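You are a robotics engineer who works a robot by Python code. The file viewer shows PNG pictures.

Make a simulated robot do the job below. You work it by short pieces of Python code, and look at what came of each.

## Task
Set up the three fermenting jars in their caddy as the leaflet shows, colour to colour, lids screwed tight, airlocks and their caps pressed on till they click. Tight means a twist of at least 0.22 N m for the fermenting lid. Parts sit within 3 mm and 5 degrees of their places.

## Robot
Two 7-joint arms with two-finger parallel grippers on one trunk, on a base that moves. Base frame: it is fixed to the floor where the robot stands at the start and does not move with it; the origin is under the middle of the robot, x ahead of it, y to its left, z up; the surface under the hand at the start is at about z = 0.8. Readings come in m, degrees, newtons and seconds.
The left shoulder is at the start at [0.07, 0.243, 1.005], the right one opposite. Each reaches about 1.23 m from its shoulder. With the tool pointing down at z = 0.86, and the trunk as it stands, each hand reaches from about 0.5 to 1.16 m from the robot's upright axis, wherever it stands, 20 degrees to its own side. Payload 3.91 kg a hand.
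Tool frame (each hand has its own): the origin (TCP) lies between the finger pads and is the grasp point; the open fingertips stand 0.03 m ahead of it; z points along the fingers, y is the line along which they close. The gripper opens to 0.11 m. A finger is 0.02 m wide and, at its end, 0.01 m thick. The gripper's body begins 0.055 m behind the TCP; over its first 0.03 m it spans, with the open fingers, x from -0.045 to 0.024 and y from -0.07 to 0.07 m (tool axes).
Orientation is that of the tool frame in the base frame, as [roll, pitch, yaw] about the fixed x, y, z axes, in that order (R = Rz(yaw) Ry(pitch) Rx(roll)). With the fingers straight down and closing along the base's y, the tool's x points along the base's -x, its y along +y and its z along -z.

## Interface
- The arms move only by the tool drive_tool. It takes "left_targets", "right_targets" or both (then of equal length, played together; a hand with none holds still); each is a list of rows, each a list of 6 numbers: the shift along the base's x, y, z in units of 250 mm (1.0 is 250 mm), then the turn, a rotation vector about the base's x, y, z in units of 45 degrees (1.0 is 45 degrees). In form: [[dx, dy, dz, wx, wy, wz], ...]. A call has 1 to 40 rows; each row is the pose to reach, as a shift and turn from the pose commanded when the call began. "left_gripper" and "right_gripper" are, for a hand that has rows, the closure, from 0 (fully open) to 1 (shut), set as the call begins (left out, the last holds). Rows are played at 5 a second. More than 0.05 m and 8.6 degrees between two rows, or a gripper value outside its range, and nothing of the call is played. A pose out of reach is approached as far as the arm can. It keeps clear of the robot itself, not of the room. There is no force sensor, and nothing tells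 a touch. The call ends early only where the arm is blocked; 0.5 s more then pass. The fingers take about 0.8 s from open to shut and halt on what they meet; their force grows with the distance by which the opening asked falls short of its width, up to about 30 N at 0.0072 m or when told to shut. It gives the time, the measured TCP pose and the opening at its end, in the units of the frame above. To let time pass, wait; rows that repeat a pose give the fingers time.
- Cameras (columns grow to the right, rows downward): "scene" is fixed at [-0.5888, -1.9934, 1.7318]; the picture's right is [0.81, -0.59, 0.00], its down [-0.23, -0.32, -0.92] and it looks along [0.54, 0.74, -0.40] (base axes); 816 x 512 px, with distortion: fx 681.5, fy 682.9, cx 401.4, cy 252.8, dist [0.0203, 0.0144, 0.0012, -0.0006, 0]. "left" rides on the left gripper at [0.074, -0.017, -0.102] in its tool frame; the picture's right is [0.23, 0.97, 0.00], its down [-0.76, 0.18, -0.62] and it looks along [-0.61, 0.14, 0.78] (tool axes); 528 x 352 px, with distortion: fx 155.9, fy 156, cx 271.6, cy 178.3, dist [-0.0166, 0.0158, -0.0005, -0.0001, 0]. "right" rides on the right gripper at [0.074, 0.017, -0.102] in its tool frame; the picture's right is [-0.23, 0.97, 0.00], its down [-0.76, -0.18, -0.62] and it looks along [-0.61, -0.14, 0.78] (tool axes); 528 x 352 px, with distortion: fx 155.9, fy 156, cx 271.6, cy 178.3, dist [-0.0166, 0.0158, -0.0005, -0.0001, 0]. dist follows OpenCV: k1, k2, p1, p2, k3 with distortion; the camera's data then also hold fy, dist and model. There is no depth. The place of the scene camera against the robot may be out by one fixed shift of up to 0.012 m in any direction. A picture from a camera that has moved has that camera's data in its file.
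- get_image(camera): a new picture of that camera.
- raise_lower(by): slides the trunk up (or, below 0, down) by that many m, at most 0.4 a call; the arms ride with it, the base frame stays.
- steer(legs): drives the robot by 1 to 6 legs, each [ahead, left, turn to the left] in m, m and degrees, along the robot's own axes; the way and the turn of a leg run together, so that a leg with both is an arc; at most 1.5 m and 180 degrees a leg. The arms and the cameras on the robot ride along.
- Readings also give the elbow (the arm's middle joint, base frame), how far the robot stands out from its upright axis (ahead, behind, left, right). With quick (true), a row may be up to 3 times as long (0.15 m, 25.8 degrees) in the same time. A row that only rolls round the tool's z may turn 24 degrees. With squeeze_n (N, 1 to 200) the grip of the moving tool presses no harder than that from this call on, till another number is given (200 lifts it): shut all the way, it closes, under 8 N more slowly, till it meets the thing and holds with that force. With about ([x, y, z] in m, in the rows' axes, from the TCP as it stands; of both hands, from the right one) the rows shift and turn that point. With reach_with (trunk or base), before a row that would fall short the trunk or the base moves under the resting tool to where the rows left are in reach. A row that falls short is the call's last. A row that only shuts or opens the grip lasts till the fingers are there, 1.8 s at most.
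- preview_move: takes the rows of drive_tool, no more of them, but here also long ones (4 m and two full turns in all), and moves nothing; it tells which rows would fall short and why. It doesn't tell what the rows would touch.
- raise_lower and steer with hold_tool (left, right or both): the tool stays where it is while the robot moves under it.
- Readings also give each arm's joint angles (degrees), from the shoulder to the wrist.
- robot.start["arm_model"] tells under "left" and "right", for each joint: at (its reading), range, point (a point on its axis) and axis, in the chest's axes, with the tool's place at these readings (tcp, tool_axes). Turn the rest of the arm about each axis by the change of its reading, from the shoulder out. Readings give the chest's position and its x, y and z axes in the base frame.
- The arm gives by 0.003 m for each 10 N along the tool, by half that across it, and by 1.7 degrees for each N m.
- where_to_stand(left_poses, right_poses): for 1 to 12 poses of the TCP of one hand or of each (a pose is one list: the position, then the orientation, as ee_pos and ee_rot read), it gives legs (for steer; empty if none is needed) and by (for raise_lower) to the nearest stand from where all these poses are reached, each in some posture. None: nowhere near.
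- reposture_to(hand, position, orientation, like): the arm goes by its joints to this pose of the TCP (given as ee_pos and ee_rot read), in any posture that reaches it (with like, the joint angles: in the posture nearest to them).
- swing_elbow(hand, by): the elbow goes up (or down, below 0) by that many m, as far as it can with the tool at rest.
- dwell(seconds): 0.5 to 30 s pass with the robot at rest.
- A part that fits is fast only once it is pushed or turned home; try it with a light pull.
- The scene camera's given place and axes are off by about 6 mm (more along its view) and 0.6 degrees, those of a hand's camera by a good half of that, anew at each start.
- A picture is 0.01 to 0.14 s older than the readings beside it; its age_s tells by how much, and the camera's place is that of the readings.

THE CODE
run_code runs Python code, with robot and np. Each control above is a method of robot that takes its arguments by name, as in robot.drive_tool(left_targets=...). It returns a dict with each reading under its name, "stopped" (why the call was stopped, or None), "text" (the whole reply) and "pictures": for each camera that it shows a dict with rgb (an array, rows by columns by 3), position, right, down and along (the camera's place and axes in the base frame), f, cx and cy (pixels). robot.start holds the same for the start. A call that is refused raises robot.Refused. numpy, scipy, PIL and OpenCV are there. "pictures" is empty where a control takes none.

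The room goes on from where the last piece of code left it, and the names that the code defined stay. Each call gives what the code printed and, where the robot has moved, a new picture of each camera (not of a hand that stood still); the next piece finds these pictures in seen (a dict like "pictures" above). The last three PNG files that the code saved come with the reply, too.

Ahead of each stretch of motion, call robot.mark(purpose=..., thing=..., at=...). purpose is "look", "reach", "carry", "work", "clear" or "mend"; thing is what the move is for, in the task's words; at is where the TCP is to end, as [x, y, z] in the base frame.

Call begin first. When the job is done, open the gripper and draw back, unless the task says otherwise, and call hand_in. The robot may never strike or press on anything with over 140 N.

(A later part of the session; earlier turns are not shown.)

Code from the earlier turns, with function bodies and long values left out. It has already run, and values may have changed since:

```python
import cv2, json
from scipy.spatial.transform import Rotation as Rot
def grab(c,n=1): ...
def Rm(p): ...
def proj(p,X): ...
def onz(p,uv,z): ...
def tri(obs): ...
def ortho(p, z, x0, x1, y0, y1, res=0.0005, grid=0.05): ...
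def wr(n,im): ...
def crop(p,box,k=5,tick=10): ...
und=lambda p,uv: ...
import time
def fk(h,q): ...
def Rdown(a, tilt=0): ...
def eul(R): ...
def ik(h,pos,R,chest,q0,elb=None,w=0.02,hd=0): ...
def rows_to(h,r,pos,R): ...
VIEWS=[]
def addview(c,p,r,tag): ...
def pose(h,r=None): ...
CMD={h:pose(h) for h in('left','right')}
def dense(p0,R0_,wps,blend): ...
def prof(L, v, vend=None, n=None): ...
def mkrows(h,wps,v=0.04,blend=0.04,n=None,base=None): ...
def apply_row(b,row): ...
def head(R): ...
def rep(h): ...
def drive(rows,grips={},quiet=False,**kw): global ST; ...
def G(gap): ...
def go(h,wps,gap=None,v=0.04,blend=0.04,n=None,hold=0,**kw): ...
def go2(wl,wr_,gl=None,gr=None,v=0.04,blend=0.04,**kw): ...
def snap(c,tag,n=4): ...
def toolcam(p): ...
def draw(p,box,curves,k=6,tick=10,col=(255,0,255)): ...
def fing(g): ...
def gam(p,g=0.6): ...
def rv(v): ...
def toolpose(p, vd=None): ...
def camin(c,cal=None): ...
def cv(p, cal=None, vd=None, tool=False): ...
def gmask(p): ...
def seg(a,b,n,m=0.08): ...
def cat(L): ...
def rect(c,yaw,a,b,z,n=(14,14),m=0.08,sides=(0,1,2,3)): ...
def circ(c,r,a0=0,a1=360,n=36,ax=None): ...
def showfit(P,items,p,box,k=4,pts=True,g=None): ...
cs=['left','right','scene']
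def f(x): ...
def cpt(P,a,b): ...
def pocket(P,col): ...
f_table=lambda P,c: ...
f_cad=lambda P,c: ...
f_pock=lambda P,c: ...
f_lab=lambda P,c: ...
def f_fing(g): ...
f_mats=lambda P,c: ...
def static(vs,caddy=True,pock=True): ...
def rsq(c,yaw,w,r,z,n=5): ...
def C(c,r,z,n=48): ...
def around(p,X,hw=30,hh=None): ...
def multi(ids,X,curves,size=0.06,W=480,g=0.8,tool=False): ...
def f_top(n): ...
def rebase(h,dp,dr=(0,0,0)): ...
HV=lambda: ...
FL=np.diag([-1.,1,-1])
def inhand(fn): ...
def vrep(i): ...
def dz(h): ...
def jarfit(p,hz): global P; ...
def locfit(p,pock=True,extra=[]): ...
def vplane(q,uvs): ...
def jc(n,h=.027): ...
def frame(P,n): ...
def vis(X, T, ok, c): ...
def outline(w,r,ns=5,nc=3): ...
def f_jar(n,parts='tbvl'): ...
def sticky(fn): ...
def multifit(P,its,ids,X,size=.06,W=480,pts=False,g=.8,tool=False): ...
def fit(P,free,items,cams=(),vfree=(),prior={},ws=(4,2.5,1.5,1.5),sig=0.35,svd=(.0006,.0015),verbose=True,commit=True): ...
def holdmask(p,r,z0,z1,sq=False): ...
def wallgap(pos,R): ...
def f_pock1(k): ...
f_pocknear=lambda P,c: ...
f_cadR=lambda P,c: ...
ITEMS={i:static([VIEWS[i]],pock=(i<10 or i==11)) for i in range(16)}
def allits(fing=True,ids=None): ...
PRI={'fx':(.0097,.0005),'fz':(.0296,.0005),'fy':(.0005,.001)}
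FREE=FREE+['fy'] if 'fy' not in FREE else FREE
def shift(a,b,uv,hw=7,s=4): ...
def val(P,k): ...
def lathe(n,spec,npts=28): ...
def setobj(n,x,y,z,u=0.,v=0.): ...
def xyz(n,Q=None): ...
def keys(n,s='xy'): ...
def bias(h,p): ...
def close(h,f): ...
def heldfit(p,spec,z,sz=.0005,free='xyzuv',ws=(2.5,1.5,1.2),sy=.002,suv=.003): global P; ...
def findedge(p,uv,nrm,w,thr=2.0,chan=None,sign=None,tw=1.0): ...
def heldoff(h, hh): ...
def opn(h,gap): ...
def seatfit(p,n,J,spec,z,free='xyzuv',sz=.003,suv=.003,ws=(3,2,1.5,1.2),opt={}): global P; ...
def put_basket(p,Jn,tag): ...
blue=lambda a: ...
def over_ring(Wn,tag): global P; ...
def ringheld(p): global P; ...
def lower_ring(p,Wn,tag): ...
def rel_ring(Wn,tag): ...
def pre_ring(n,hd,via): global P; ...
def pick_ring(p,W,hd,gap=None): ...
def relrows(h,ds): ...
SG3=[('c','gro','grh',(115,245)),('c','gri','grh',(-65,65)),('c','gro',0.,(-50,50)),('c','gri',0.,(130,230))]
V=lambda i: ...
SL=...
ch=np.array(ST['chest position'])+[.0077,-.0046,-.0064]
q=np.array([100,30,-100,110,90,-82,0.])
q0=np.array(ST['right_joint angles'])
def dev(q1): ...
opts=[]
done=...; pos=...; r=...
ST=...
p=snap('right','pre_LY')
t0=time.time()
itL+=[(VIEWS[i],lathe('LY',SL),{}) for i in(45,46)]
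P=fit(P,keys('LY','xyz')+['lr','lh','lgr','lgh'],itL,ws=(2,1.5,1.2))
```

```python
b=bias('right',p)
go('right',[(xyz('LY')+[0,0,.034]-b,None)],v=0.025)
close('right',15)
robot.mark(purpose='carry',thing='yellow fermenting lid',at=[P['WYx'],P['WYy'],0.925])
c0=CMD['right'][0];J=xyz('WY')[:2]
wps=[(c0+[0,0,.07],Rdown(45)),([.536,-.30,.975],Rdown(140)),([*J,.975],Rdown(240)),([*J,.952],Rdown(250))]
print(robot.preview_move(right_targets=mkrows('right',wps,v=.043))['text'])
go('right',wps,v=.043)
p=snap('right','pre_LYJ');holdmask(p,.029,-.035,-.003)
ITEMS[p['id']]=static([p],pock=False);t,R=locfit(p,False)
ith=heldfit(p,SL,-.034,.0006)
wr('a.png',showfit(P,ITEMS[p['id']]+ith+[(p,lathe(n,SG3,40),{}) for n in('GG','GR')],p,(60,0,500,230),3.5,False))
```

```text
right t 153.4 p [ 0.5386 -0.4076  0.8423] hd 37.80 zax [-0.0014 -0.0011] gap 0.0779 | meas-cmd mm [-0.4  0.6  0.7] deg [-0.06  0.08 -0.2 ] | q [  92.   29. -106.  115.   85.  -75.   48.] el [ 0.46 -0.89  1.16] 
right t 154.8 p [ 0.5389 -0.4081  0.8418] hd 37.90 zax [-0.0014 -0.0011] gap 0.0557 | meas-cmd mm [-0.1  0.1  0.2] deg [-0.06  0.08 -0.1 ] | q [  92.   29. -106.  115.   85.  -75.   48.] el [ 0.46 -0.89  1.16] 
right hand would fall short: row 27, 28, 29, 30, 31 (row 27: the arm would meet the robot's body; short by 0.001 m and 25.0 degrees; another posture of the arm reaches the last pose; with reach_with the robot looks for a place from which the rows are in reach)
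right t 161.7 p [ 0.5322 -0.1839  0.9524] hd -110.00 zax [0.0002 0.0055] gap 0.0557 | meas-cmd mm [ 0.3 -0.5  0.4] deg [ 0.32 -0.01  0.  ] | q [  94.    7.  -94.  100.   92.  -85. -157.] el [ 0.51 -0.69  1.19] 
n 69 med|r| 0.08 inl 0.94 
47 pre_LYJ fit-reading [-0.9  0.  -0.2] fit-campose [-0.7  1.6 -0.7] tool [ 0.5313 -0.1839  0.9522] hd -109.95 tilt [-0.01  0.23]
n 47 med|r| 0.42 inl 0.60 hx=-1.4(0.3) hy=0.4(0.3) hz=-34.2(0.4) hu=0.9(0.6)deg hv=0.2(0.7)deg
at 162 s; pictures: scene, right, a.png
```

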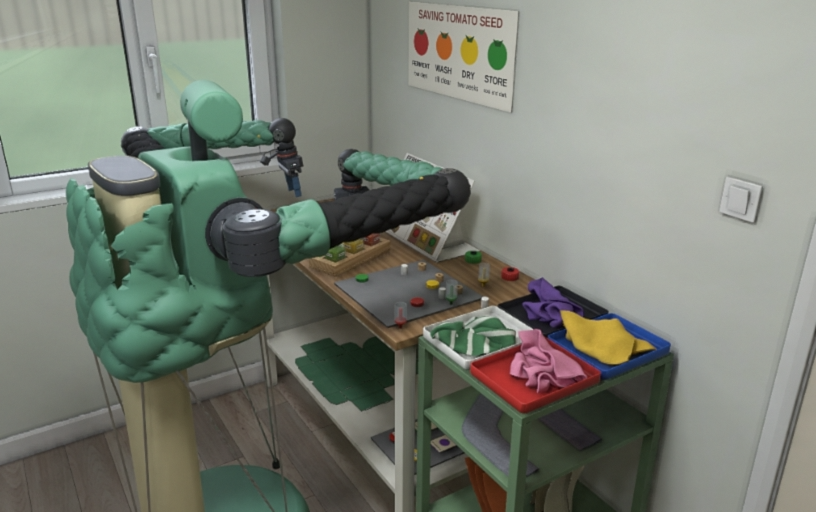

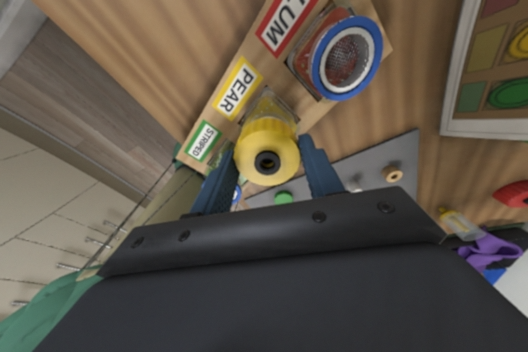

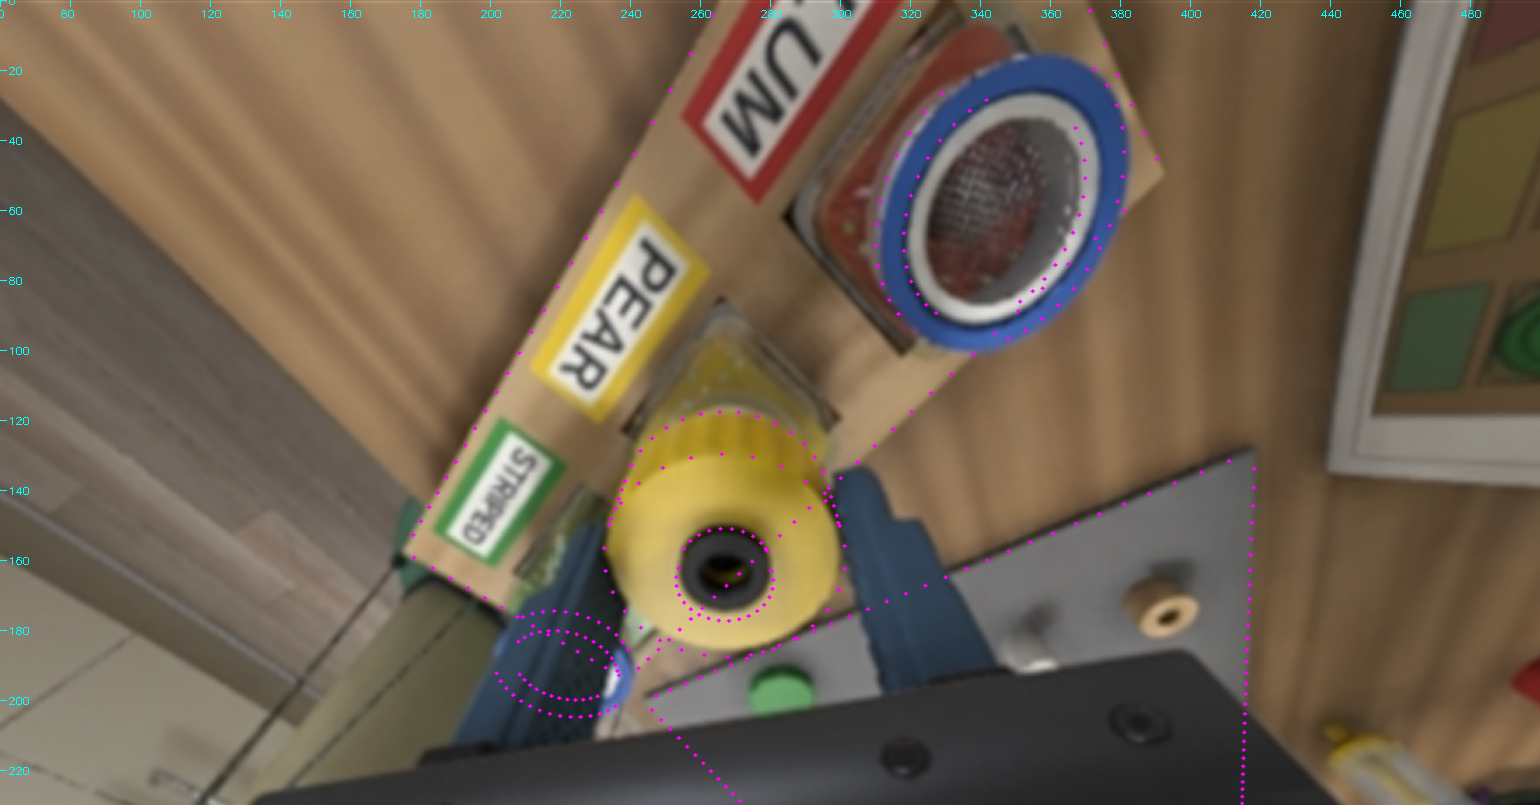

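```python
def mkrows(h,wps,v=0.04,blend=0.04,n=None,base=None):
    p0,R0_=base or CMD[h];L,at=dense(p0,R0_,wps,blend);rows=[];prev=np.zeros(3)
    for u in prof(L,v,n=n):
        p,R=at(u*L);w=np.degrees(Rot.from_matrix(R@R0_.T).as_rotvec());m=np.linalg.norm(w)
        if m>1e-6:
            alt=w*(m-360)/m
            if np.linalg.norm(alt-prev)<np.linalg.norm(w-prev): w=alt
        prev=w;rows.append([float(x) for x in np.r_[(p-p0)/.25,w/45]])
    return rows
setobj('T',*xyz('WR'));itT=[(p,lathe('T',[('c','wir','wch','all')]),{})]
P=fit(P,keys('T','xy'),itT,ws=(4,3,2,1.5));print(xyz('WR'))
ITEMS[47]=static([p],pock=False)+[(p,lathe('WR',[('c','wir','wch','all')]),{})]
P=fit(P,FREE,allits(),cams=cs,vfree=[i for i in ITEMS if VIEWS[i]['cam']!='scene'],prior=PRI,ws=(2,1.5));vrep(47);vrep(46)
ith=heldfit(p,SL,-.0342,.0006)
wr('a.png',np.hstack([multifit(P,ith,[47],[0,0,.02],.04,750,True,tool=True),multifit(P,ITEMS[47],[47],xyz('WR')+[0,0,.02],.045,750)]))
```

```text
n 28 med|r| 0.16 inl 1.00 Tx=615.3(0.1) Ty=-161.2(0.1)
[ 0.6153 -0.1601  0.8853]
n 4718 med|r| 0.12 inl 0.92 zm=806.9(0.4) t_yaw=-4.06(0.03) ma=338.2(0.2) mb=328.3(0.2) ma2=338.4(0.3) mb2=328.9(0.3) mLx=585.8(0.2) mLy=203.7(0.2) mRx=536.6(0.2) mRy=-484.3(0.2) cx=528.0(0.1) cy=-172.0(0.1) c_yaw=15.12(0.04) cz=839.2(0.4) ca=279.9(0.2) cb=119.8(0.1) pw=60.8(0.1) pp=88.1(0.1) po=-11.9(0.1) fx=9.8(0.1) fz=29.8(0.4) fy=0.6(0.1)
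 cal left [-0.7 -0.2 -0.4] [-0.11 -0.42  0.18] sd [0.1 0.3 0.3] [0.04 0.03 0.03]
 cal right [4.  0.5 7.6] [ 0.52 -0.05 -0.1 ] sd [0.1 0.3 0.3] [0.06 0.05 0.04]
 cal scene [ 0.6  1.1 -3.5] [-0.3  -0.08  0.17] sd [2.3 2.  3.1] [0.05 0.06 0.05]
47 pre_LYJ fit-reading [-0.5  0.6 -0.4] fit-campose [-0.4  2.2 -0.8] tool [ 0.5317 -0.1833  0.952 ] hd -109.91 tilt [-0.05  0.17]
46 pre_LY fit-reading [ 0.   0.9 -0.4] fit-campose [-0.5  1.3  1. ] tool [ 0.539  -0.4071  0.8946] hd 37.88 tilt [-0.06 -0.13]
n 46 med|r| 0.46 inl 0.61 hx=-1.4(0.3) hy=0.4(0.3) hz=-34.4(0.5) hu=0.9(0.6)deg hv=0.1(0.7)deg
at 162 s; pictures: a.png
```

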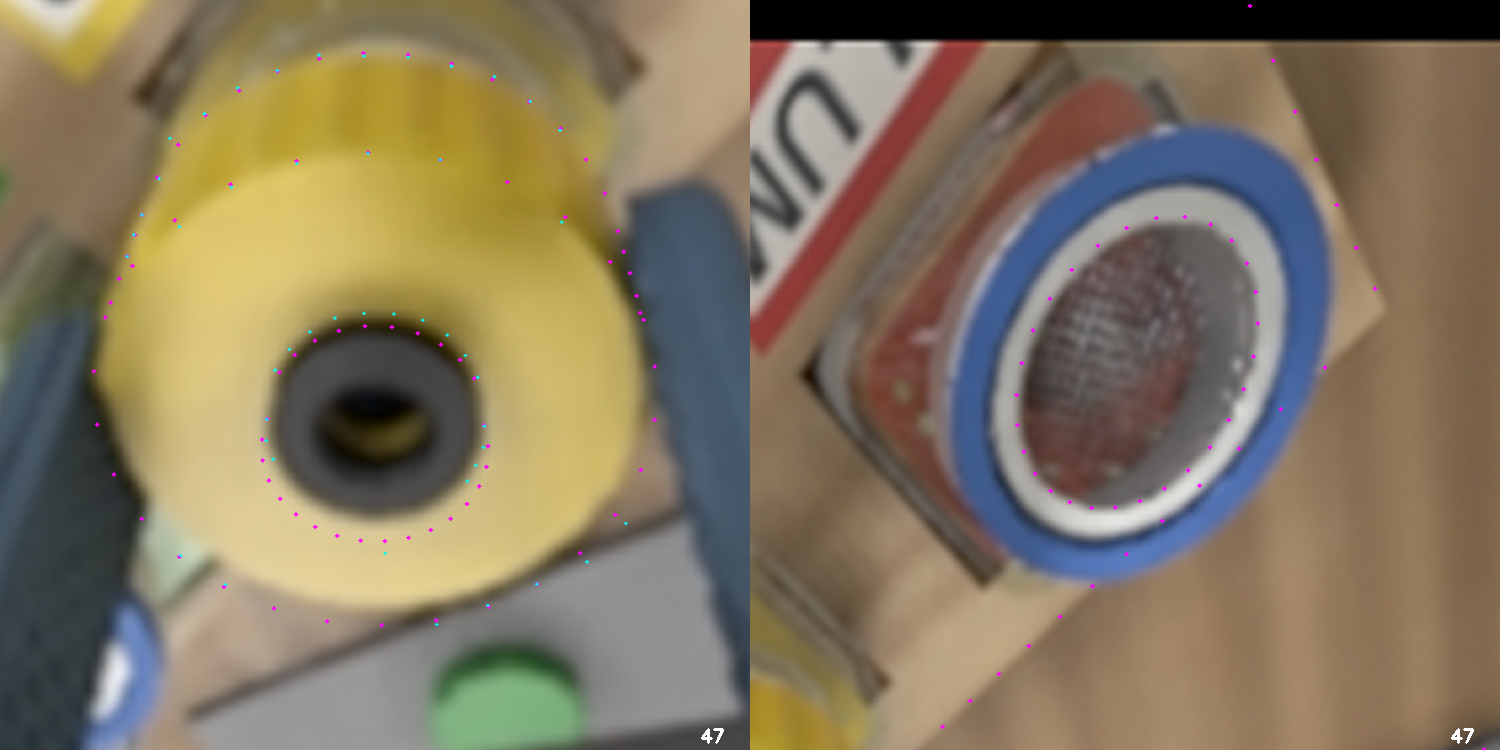

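```python
P.update(lrt=.027,lgh=.028,lgr=.0102,lhr=.0055)
SL=[('c','lrt','lh',(100,260)),('c','lr','lh',(-60,60)),('c','lr',0.,'near'),('c','lgr','lgh',(70,290)),('c','lgr','lh',(-60,60))]
setobj('h',-.001,0,-.0344)
ith=[(p,inhand(lathe('h',SL,40)),{'tool':True})];it46=[(VIEWS[i],lathe('LY',SL,40),{}) for i in(46,9,10)]
P['LYz']=.8072
P=fit(P,keys('h','xyuv')+keys('LY')+['lr','lrt','lh','lgr','lgh'],ith+it46,ws=(2.5,2,1.5,1.2),prior={'hu':(0,.002),'hv':(0,.002)})
wr('a.png',np.hstack([multifit(P,ith,[47],[0,0,.02],.04,750,True,tool=True),multifit(P,it46,[46],xyz('LY')+[0,0,.015],.04,750,True)]))
```

```text
n 337 med|r| 0.29 inl 0.73 hx=-2.5(0.3) hy=0.4(0.4) hu=0.2(0.6)deg hv=0.6(0.8)deg LYx=539.3(0.1) LYy=-407.4(0.1) lr=27.7(0.1) lrt=26.7(0.2) lh=25.2(0.1) lgr=11.0(0.1) lgh=29.8(0.2)
at 162 s; pictures: a.png
```

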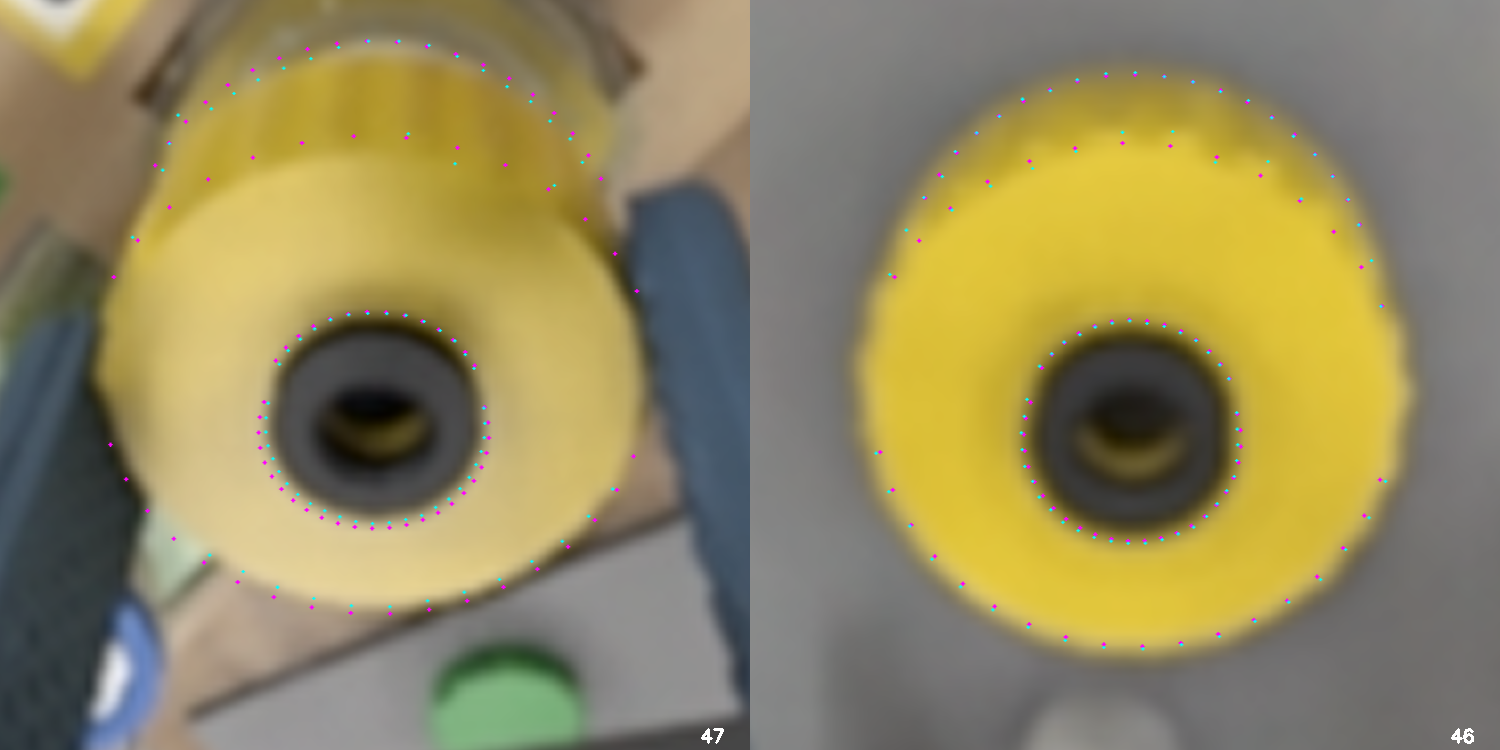

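```python
pl=snap('left','side_LY');ITEMS[pl['id']]=static([pl],pock=False);locfit(pl,False)
setobj('h',0,0,-.037)
P=fit(P,keys('h','xyzuv'),ith,ws=(2.5,2,1.5,1.2),prior={'hu':(0,.004),'hv':(0,.004),'hz':(-.036,.004)})
t,R=toolpose(p);o=t+R@(FL@xyz('h'));print(o)
setobj('T',*o);itT=[(pl,lathe('T',SL,40),{}),(p,lathe('T',SL,40),{})]
P=fit(P,keys('T','xyzuv'),itT,ws=(3,2,1.5,1.2));print(FL@R.T@(xyz('T')-t))
wr('a.png',np.hstack([multifit(P,itT,[47],o+[0,0,.015],.04,750,True),multifit(P,itT,[pl['id']],o+[0,0,.015],.06,750,True)]))
```

```text
n 206 med|r| 0.13 inl 0.88 
48 side_LY fit-reading [-0.6 -0.8  0.7] fit-campose [-0.4  0.9  0.2] tool [0.4294 0.0304 1.0301] hd -9.93 tilt [ 7.9  -1.49]
n 80 med|r| 0.17 inl 0.84 hx=-0.4(0.3) hy=-0.0(0.3) hz=-38.5(0.4) hu=0.7(0.5)deg hv=0.4(0.6)deg
[ 0.5317 -0.1828  0.9135]
n 67 med|r| 0.18 inl 0.78 Tx=528.6(1.9) Ty=-183.2(1.9) Tz=913.8(1.6) Tu=2.4(1.3)deg Tv=0.8(1.1)deg
[ 0.0011 -0.0028 -0.0382]
at 162 s; pictures: a.png
```

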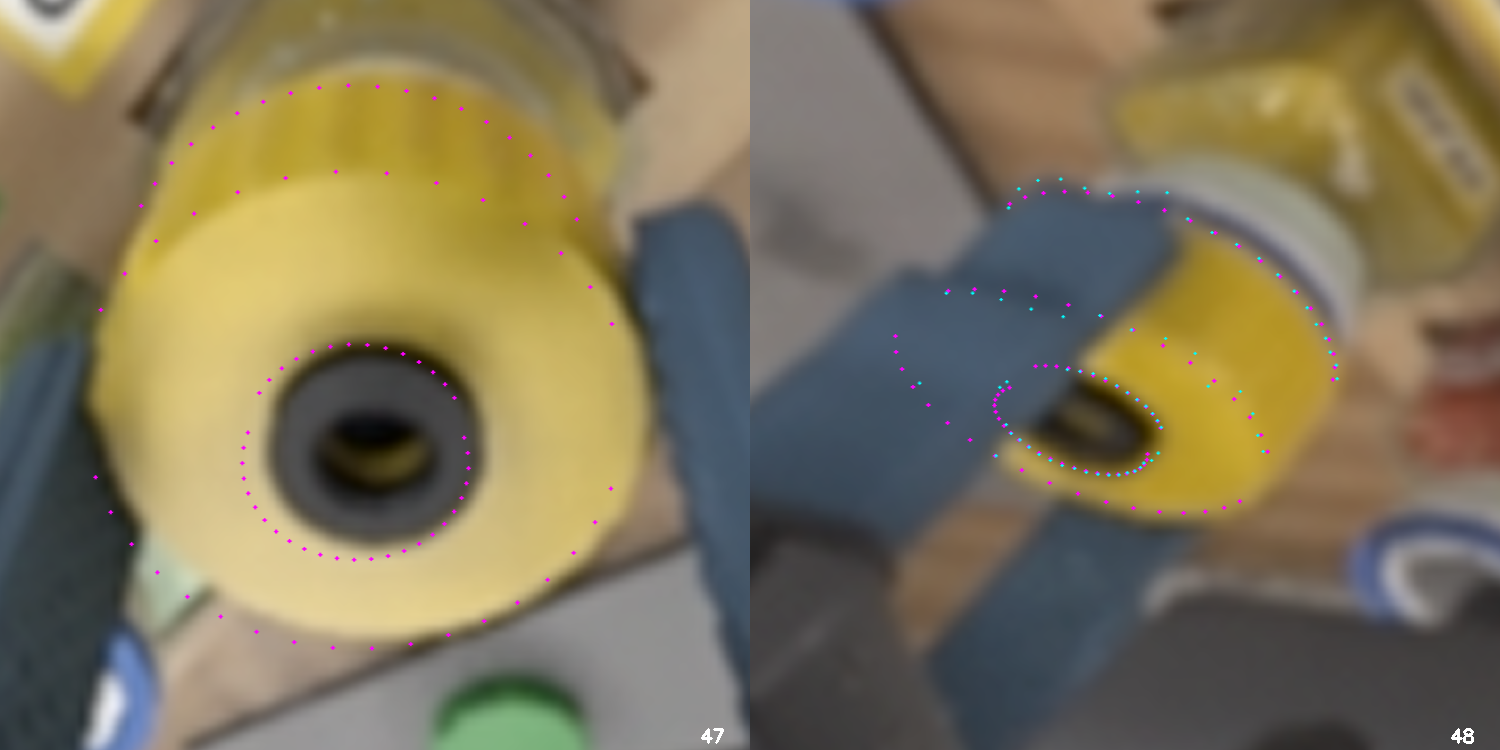

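```python
def othermask(v,h,t,R,gap):
    # where the other hand's fingers and body lie in this picture
    m=np.zeros(v['rgb'].shape[:2],np.uint8);q=cv(v);g=gap/2;Bs=[]
    for s in(-1,1):
        for z0,z1,th in((0,.031,.011),(-.06,.002,.018)):
            if s*(R[:,1]@(q['position']-t))>-.02 or z0<0: Bs.append([[x,s*(g+y),z] for x in(-.011,.011) for y in(-.0005,th) for z in(z0,z1)])
    Bs.append([[x,y,z] for x in(-.045,.024) for y in(-.07,.07) for z in(-.055,-.12)])
    for B in Bs: cv2.fillConvexPoly(m,cv2.convexHull(np.round(np.clip(proj(q,np.array(B)@R.T+t),-3000,3000)).astype(np.int32)),1)
    return cv2.dilate(m,np.ones((5,5),np.uint8))
om=othermask(pl,'right',t,R,.0557)
setobj('T',*o);itT=[(pl,lathe('T',SL,60),{'mask':om}),(p,lathe('T',SL,40),{'nomask':True})]
P=fit(P,keys('T','xyzuv'),itT,ws=(3,2,1.5,1.2));print(FL@R.T@(xyz('T')-t))
wr('a.png',np.hstack([multifit(P,itT,[47],o+[0,0,.015],.04,750,True),multifit(P,itT,[pl['id']],o+[0,0,.015],.06,750,True)]))
wr('b.png',draw(gam(cv(pl),.7),(90,120,190,200),[np.array(c)@R.T+t for c in fing(.0557)],10))
```

```text
n 137 med|r| 0.22 inl 0.82 Tx=531.6(0.2) Ty=-183.7(0.3) Tz=912.6(0.2) Tu=-0.6(0.6)deg Tv=-0.4(0.5)deg
[ 0.0005  0.0001 -0.0394]
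at 162 s; pictures: a.png, b.png
```

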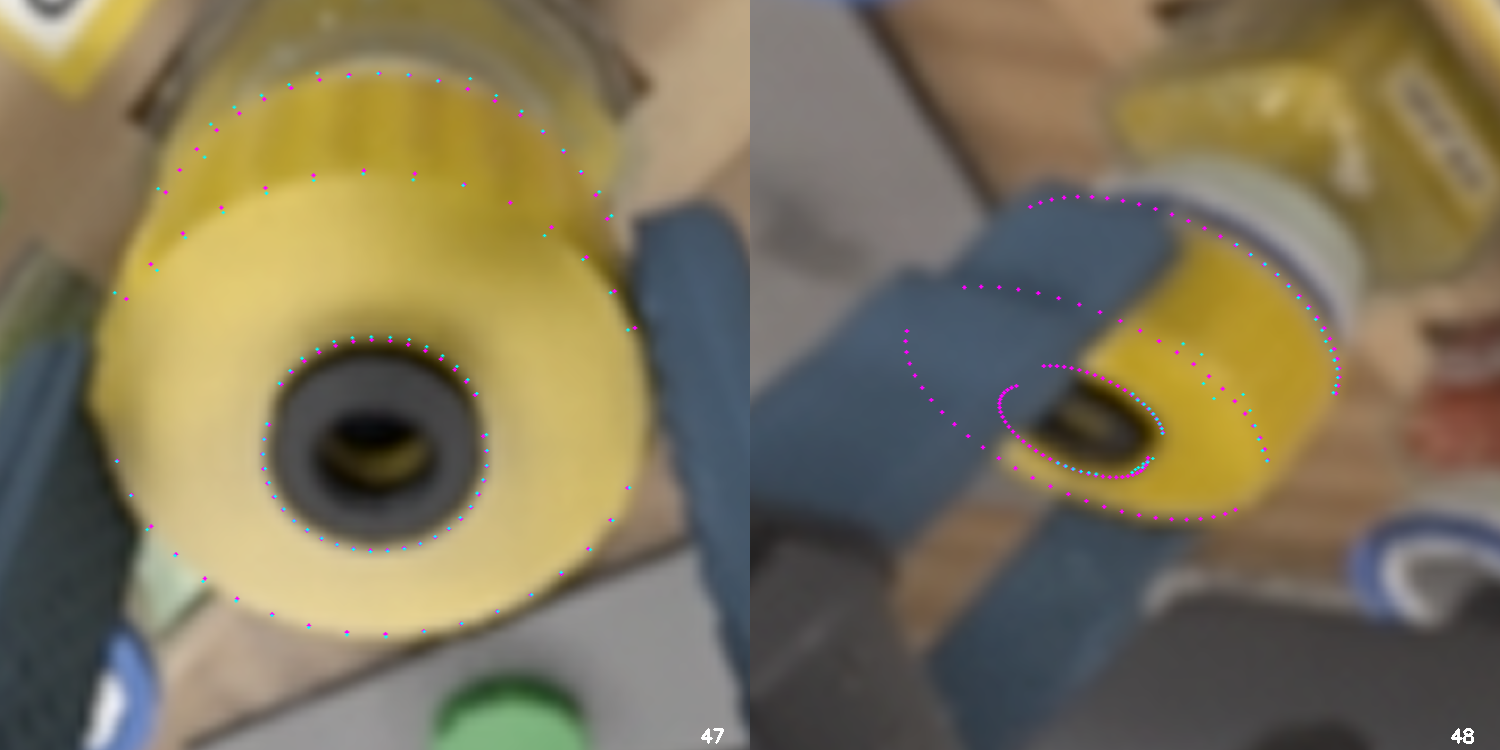

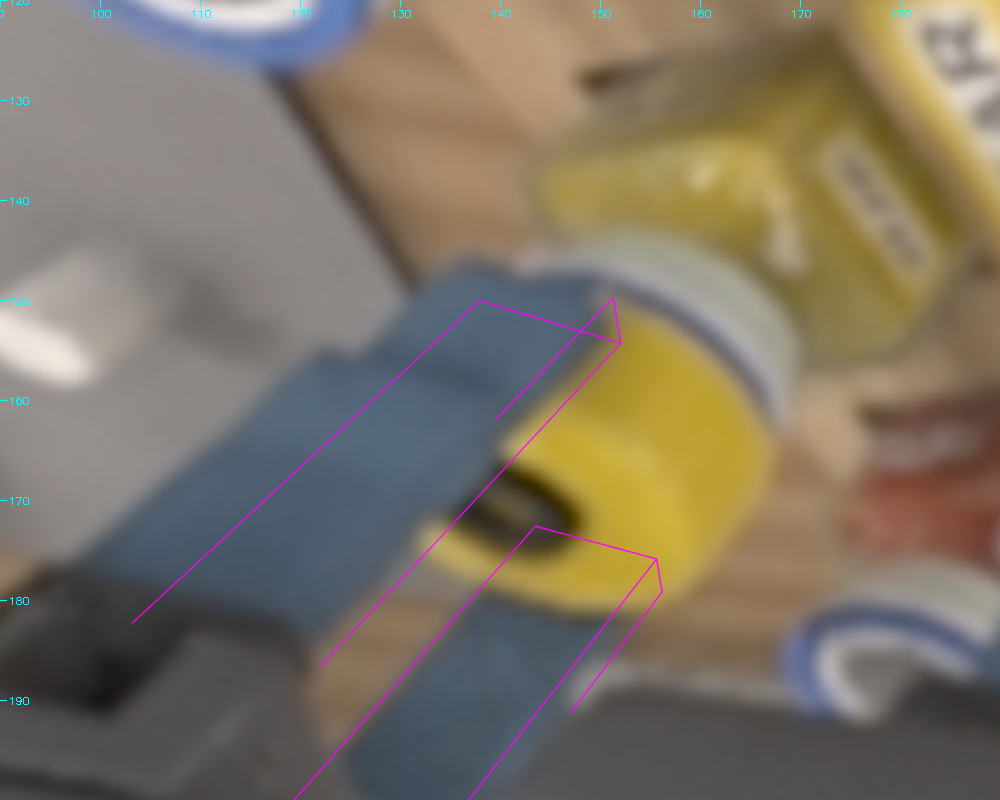

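```python
p2=grab('right',2);print(shift(p,p2,(267,163),16,3))
c0=CMD['right'][0];b=bias('right',p);print(b);tg=c0+[.0003,0,0]
def lidstate(tag,z=-.039):
    global P
    p=snap('right',tag);holdmask(p,.029,-.04,-.008);t,R=locfit(p,False)
    setobj('h',0,0,z);it=[(p,inhand(lathe('h',SL,40)),{'tool':True})]
    P=fit(P,keys('h','xyzuv'),it,ws=(3,2,1.5,1.2),prior={'hu':(0,.004),'hv':(0,.004),'hz':(z,.004)})
    o=t+R@(FL@xyz('h'));print('lid base',o,'true-cmd mm',np.round((t-CMD['right'][0])*1e3,1),'twist deg %.2f'%np.degrees(Rot.from_matrix(R@CMD['right'][1].T).as_rotvec()[2]));return p,it,o
go('right',[([*tg[:2],.9385],None)],v=.005)
p,ith,o=lidstate('lid1')
if dz('right')<2.5:
    go('right',[([*tg[:2],.9295],None)],v=.004)
    p,ith,o=lidstate('lid2')
wr('a.png',multifit(P,ith,[p['id']],[0,0,.02],.05,750,True,tool=True))
```

```text
(np.float64(0.0), np.float64(0.0), 1.0)
[-0.0002  0.0001 -0.    ]
right t 162.9 p [ 0.5324 -0.1837  0.9391] hd -110.00 zax [0.0002 0.0055] gap 0.0557 | meas-cmd mm [ 0.2 -0.3  0.6] deg [ 0.32 -0.01  0.  ] | q [  94.    7.  -95.  100.   92.  -84. -157.] el [ 0.51 -0.69  1.18] 
n 69 med|r| 0.06 inl 0.91 
49 lid1 fit-reading [ 0.   0.6 -0.6] fit-campose [-0.6  1.9  1.7] tool [ 0.5324 -0.1831  0.9385] hd -110.00 tilt [-0.    0.32]
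n 82 med|r| 0.14 inl 0.84 hx=-0.3(0.3) hy=0.2(0.3) hz=-38.5(0.4) hu=0.4(0.5)deg hv=-0.2(0.6)deg
lid base [ 0.5328 -0.1827  0.9001] true-cmd mm [0.2 0.4 0. ] twist deg -0.00
right t 164.1 p [ 0.5303 -0.183   0.9333] hd -110.00 zax [0.0002 0.0055] gap 0.0557 | meas-cmd mm [-1.9  0.4  3.8] deg [ 0.32 -0.01  0.  ] | q [  93.    7.  -96.  100.   92.  -84. -157.] el [ 0.51 -0.69  1.18] 
n 69 med|r| 0.08 inl 0.90 
50 lid2 fit-reading [ 0.9  0.2 -0.4] fit-campose [-0.2  0.8  0.2] tool [ 0.5312 -0.1828  0.9329] hd -109.97 tilt [0.08 0.24]
n 81 med|r| 0.12 inl 0.85 hx=-0.2(0.3) hy=0.2(0.3) hz=-38.6(0.4) hu=0.3(0.5)deg hv=-0.2(0.6)deg
lid base [ 0.5315 -0.1826  0.8944] true-cmd mm [-1.   0.6  3.4] twist deg 0.03
at 164 s; pictures: scene, right, a.png
```

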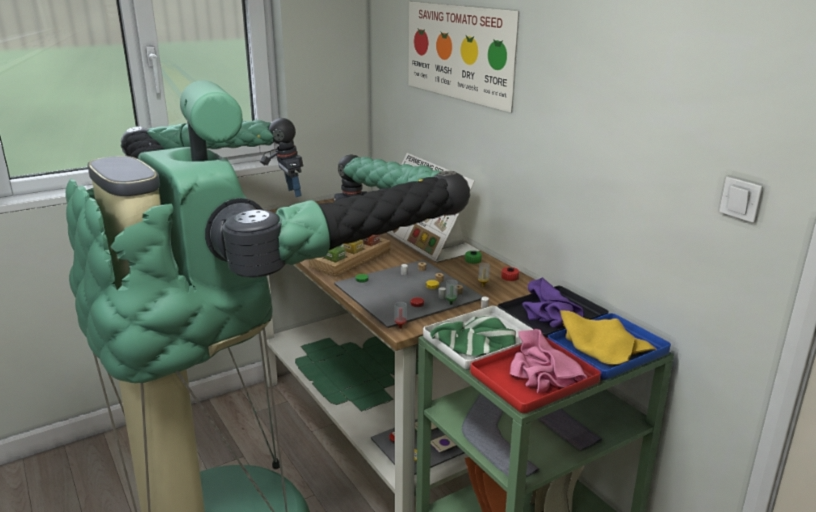

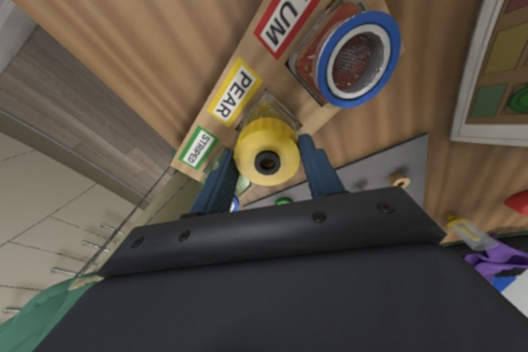

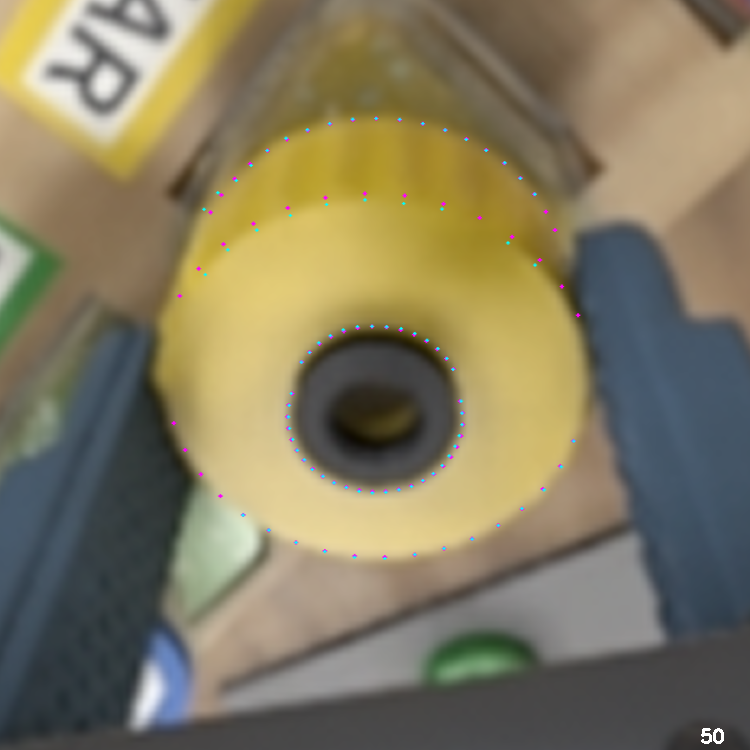

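```python
def turnrows(deg,step=15,dzt=0.):
    n=max(1,int(np.ceil(abs(deg)/step+(1 if abs(deg)>2*step else 0))));u=prof(0,1,n=n)
    return [[0.,0.,float(dzt*x/.25),0.,0.,float(-deg*x/45)] for x in u]
def twist(h='right'): return np.degrees(Rot.from_matrix(pose(h)[1]@CMD[h][1].T).as_rotvec()[2])
robot.mark(purpose='work',thing='yellow fermenting lid',at=list(CMD['right'][0]))
drive({'right':turnrows(90)})
p,ith,o=lidstate('lid3')
```

```text
right t 166.1 p [ 0.5326 -0.1833  0.932 ] hd 159.90 zax [ 0.0049 -0.0018] gap 0.0557 | meas-cmd mm [0.4 0.1 2.5] deg [-0.1  -0.28 -0.1 ] | q [ 93.   7. -96. 100.  92. -83. -67.] el [ 0.51 -0.69  1.18] 
n 117 med|r| 0.12 inl 0.97 
51 lid3 fit-reading [-0.4  0.3  0. ] fit-campose [ 0.6  1.  -0.2] tool [ 0.5322 -0.183   0.932 ] hd 160.02 tilt [ 0.23 -0.02]
n 80 med|r| 0.10 inl 0.84 hx=-0.2(0.3) hy=0.4(0.3) hz=-38.3(0.4) hu=-0.3(0.5)deg hv=-0.5(0.7)deg
lid base [ 0.5324 -0.1834  0.8938] true-cmd mm [0.  0.4 2.5] twist deg 0.02
at 166 s; pictures: scene, right
```

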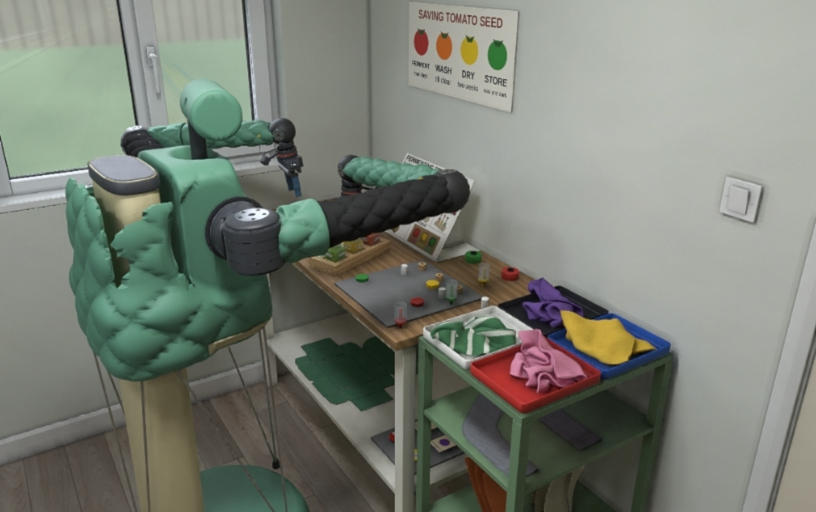

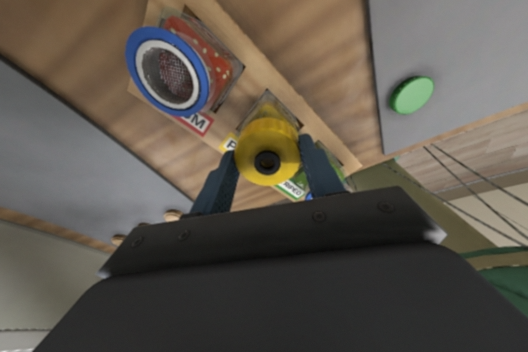

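```python
def caddycheck(p):
    Q=fit(P,['cx','cy','c_yaw'],static([p],pock=False),vfree=[p['id']],ws=(4,2.5,1.5),svd=(.001,.002),verbose=False)
    print('caddy shift mm',np.round([(Q['cx']-P['cx'])*1e3,(Q['cy']-P['cy'])*1e3],1),'turn %.2f'%(Q['c_yaw']-P['c_yaw']));return Q
TOT=90
drive({'right':turnrows(130)});TOT+=130
p,ith,o=lidstate('lid4');caddycheck(p)
while TOT<320 and twist()<.35:
    d=min(25,325-TOT);drive({'right':turnrows(d,13)});TOT+=d
    print('total',TOT,'twist %.2f'%twist())
p,ith,o=lidstate('lid5');caddycheck(p)
```

```text
right t 168.4 p [ 0.5315 -0.1834  0.9301] hd 29.90 zax [-0.0052 -0.005 ] gap 0.0557 | meas-cmd mm [-0.7  0.   0.6] deg [-0.29  0.3  -0.1 ] | q [ 95.   6. -98. 100.  93. -82.  63.] el [ 0.51 -0.69  1.2 ] 
n 102 med|r| 0.12 inl 0.98 
52 lid4 fit-reading [0.6 0.8 0.4] fit-campose [ 0.3  1.  -0.1] tool [ 0.5321 -0.1826  0.9305] hd 30.02 tilt [-0.27 -0.16]
n 81 med|r| 0.11 inl 0.88 hx=-0.3(0.2) hy=0.2(0.2) hz=-38.2(0.4) hu=0.1(0.4)deg hv=0.0(0.6)deg
lid base [ 0.5315 -0.1827  0.8923] true-cmd mm [-0.1  0.8  1. ] twist deg 0.02
caddy shift mm [-0.1  0.2] turn -0.04
right t 169.2 p [ 0.5314 -0.1834  0.9298] hd 5.20 zax [-0.0035 -0.0003] gap 0.0557 | meas-cmd mm [-0.8  0.   0.3] deg [-0.02  0.2   0.2 ] | q [ 96.   6. -99. 100.  94. -81.  88.] el [ 0.51 -0.69  1.2 ] 
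total 245 twist 0.20
right t 170.1 p [ 0.5322 -0.1829  0.9311] hd -20.00 zax [-0.0022 -0.001 ] gap 0.0557 | meas-cmd mm [0.  0.5 1.6] deg [-0.06  0.13  0.  ] | q [ 96.   6. -99. 100.  95. -80. 113.] el [ 0.51 -0.68  1.21] 
total 270 twist 0.00
right t 170.9 p [ 0.5323 -0.1833  0.931 ] hd -45.00 zax [-0.0074 -0.    ] gap 0.0557 | meas-cmd mm [0.1 0.1 1.5] deg [-0.    0.42  0.  ] | q [  96.    6. -100.  100.   95.  -80.  138.] el [ 0.51 -0.68  1.21] 
total 295 twist 0.00
right t 171.8 p [ 0.5309 -0.1833  0.9296] hd -69.90 zax [-0.0028  0.0027] gap 0.0557 | meas-cmd mm [-1.3  0.1  0.1] deg [0.15 0.16 0.1 ] | q [  97.    6. -100.  100.   95.  -79.  163.] el [ 0.51 -0.68  1.22] 
total 320 twist 0.10
n 68 med|r| 0.12 inl 0.81 
53 lid5 fit-reading [ 0.4  0.1 -0.1] fit-campose [-0.5  1.   0.9] tool [ 0.5313 -0.1832  0.9295] hd -69.85 tilt [-0.04  0.2 ]
n 82 med|r| 0.13 inl 0.87 hx=-0.4(0.2) hy=0.1(0.2) hz=-38.5(0.4) hu=1.0(0.5)deg hv=0.1(0.6)deg
lid base [ 0.5312 -0.1827  0.891 ] true-cmd mm [-0.9  0.2  0. ] twist deg 0.15
caddy shift mm [ 0.8 -0.3] turn 0.02
at 172 s; pictures: scene, right
```

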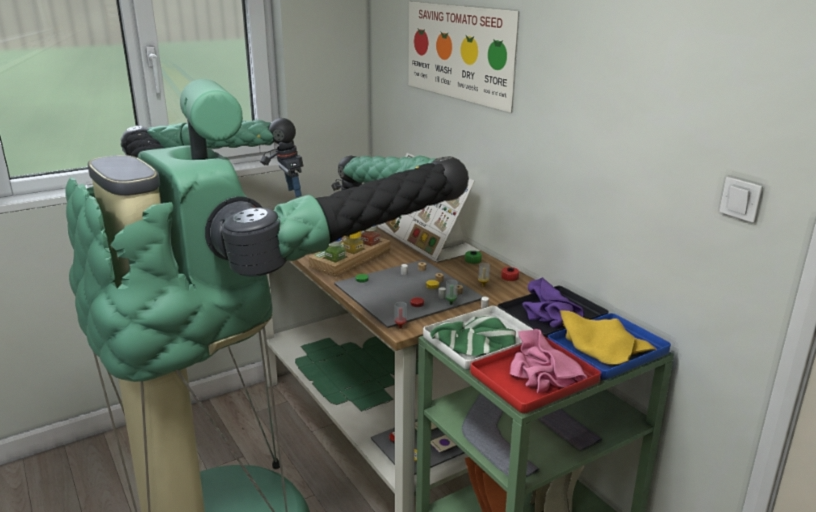

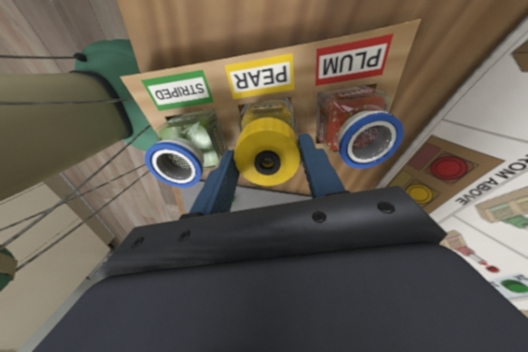

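```python
def regrip(deg,ztcp,f=15):
    opn('right',.068)
    rows=turnrows(-deg,21);d=ztcp-CMD['right'][0][2]
    rows.append([0.,0.,float(d/.25)]+rows[-1][3:])
    drive({'right':rows},quiet=True);close('right',f)
regrip(200,.9255)
p,ith,o=lidstate('lid6',-.0345)
def tighten(maxdeg,step=20,lim=.55):
    global TOT
    done=0
    while done<maxdeg:
        drive({'right':turnrows(step,13)},quiet=True);TOT+=step;done+=step
        tw=twist();print('total',TOT,'twist %.2f'%tw,'dz %.1f'%dz('right'),'j7',ST['right_joint angles'][6],'gap',ST['right_finger_gap'])
        if tw>lim: break
tighten(100,20,.4)
p,ith,o=lidstate('lid7',-.0345);caddycheck(p)
```

```text
right t 176.4 p [ 0.5304 -0.1826  0.9242] hd 129.90 zax [-0.0011  0.0013] gap 0.0559 | meas-cmd mm [-1.8  0.8 -1.3] deg [ 0.08  0.06 -0.1 ] | q [ 94.   6. -97. 100.  92. -83. -37.] el [ 0.51 -0.69  1.18] 
n 108 med|r| 0.10 inl 0.93 
54 lid6 fit-reading [ 1.5 -1.   1.1] fit-campose [-0.6  0.5  0.7] tool [ 0.5319 -0.1836  0.9253] hd 129.99 tilt [-0.11 -0.07]
n 82 med|r| 0.11 inl 0.87 hx=-0.5(0.2) hy=0.3(0.2) hz=-34.2(0.3) hu=0.7(0.4)deg hv=-0.3(0.6)deg
lid base [ 0.5319 -0.1842  0.8911] true-cmd mm [-0.3 -0.1 -0.2] twist deg -0.01
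total 340 twist -0.20 dz -1.4 j7 -17.0 gap 0.0558
total 360 twist -0.10 dz -1.5 j7 2.9 gap 0.0558
total 380 twist 0.10 dz -1.1 j7 22.9 gap 0.0558
total 400 twist 0.00 dz -1.2 j7 43.1 gap 0.0558
total 420 twist -0.20 dz -1.3 j7 63.3 gap 0.0558
n 97 med|r| 0.11 inl 0.99 
55 lid7 fit-reading [0.7 0.4 0.3] fit-campose [-0.9 -0.  -0.2] tool [ 0.532  -0.1826  0.9245] hd 29.82 tilt [-0.02 -0.4 ]
n 79 med|r| 0.10 inl 0.94 hx=-0.7(0.2) hy=0.3(0.2) hz=-34.3(0.3) hu=1.3(0.4)deg hv=-0.3(0.6)deg
lid base [ 0.5313 -0.1829  0.8903] true-cmd mm [-0.2  0.8 -1. ] twist deg -0.18
caddy shift mm [0. 0.] turn -0.01
at 181 s; pictures: scene, right
```

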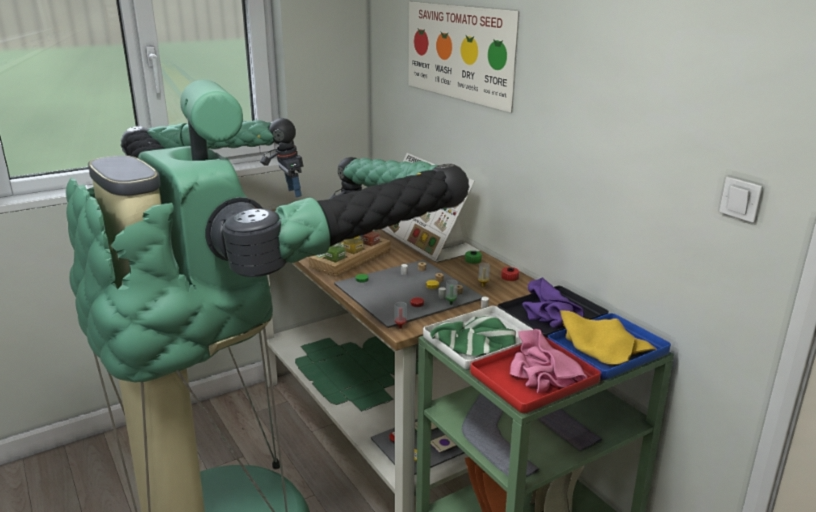

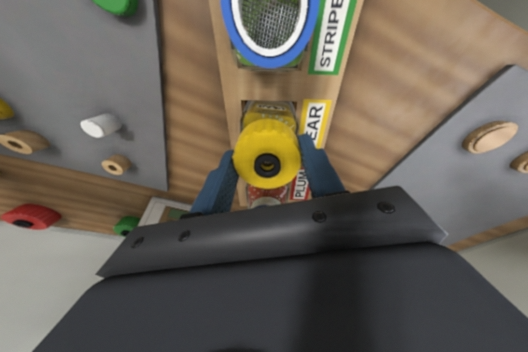

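```python
def tighten(maxdeg,step=20,lim=.55,dzt=0.):
    global TOT
    done=0
    while done<maxdeg:
        drive({'right':turnrows(step,8 if dzt else 13,dzt)},quiet=True);TOT+=step;done+=step;dzt=0.
        tw=twist();print('total',TOT,'twist %.2f'%tw,'dz %.1f'%dz('right'),'j7',ST['right_joint angles'][6],'gap',ST['right_finger_gap'])
        if tw>lim: break
tighten(100,25,.35,-.003)
p,ith,o=lidstate('lid8',-.0345);caddycheck(p)
```

```text
total 445 twist 0.00 dz 3.3 j7 87.8 gap 0.0556
total 470 twist -0.00 dz 2.8 j7 112.8 gap 0.0558
total 495 twist 0.20 dz 1.1 j7 137.7 gap 0.0558
total 520 twist 0.20 dz 0.9 j7 162.4 gap 0.0558
n 70 med|r| 0.14 inl 0.91 
56 lid8 fit-reading [-0.6  0.  -0.2] fit-campose [-0.4  1.   1.1] tool [ 0.5316 -0.1827  0.9232] hd -69.64 tilt [-0.39 -0.02]
n 83 med|r| 0.14 inl 0.90 hx=-0.5(0.2) hy=0.0(0.2) hz=-34.5(0.3) hu=1.0(0.4)deg hv=0.1(0.6)deg
lid base [ 0.5312 -0.1822  0.8888] true-cmd mm [-0.6  0.7  0.7] twist deg 0.36
caddy shift mm [0.9 0. ] turn -0.22
at 185 s; pictures: scene, right
```

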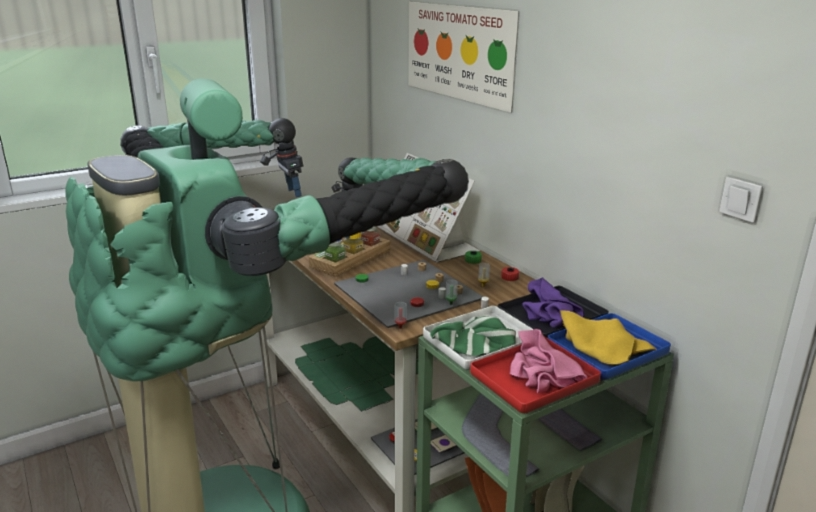

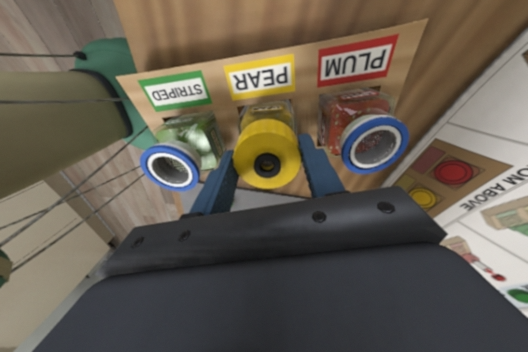

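```python
pl=snap('left','side_LY2');Q=caddycheck(pl)
for i in (53,56):
    Q=fit(P,['JY_yaw','JYx','JYy'],[(VIEWS[i],f_jar('JY','tl'),{})],ws=(3,2,1.5))
Q=fit(P,['JY_yaw','JYx','JYy'],[(pl,f_jar('JY','tl'),{})],ws=(3,2,1.5))
wr('a.png',np.hstack([crop(gam(VIEWS[i],.7),(225,85,315,195),7) for i in(53,56)]))
wr('b.png',np.hstack([crop(gam(VIEWS[i],.7),(110,100,210,200),7) for i in(48,pl['id'])]))
```

```text
caddy shift mm [ 0.  -0.4] turn -0.13
n 10 med|r| 0.32 inl 0.80 JY_yaw=9.05(2.02) JYx=531.6(0.5) JYy=-183.1(0.3)
n 5 med|r| 0.15 inl 1.00 JY_yaw=10.70(3.30) JYx=531.7(0.5) JYy=-182.9(0.4)
n 34 med|r| 0.80 inl 0.32 JY_yaw=12.25(1.42) JYx=530.5(0.6) JYy=-182.7(0.5)
at 185 s; pictures: a.png, b.png
```

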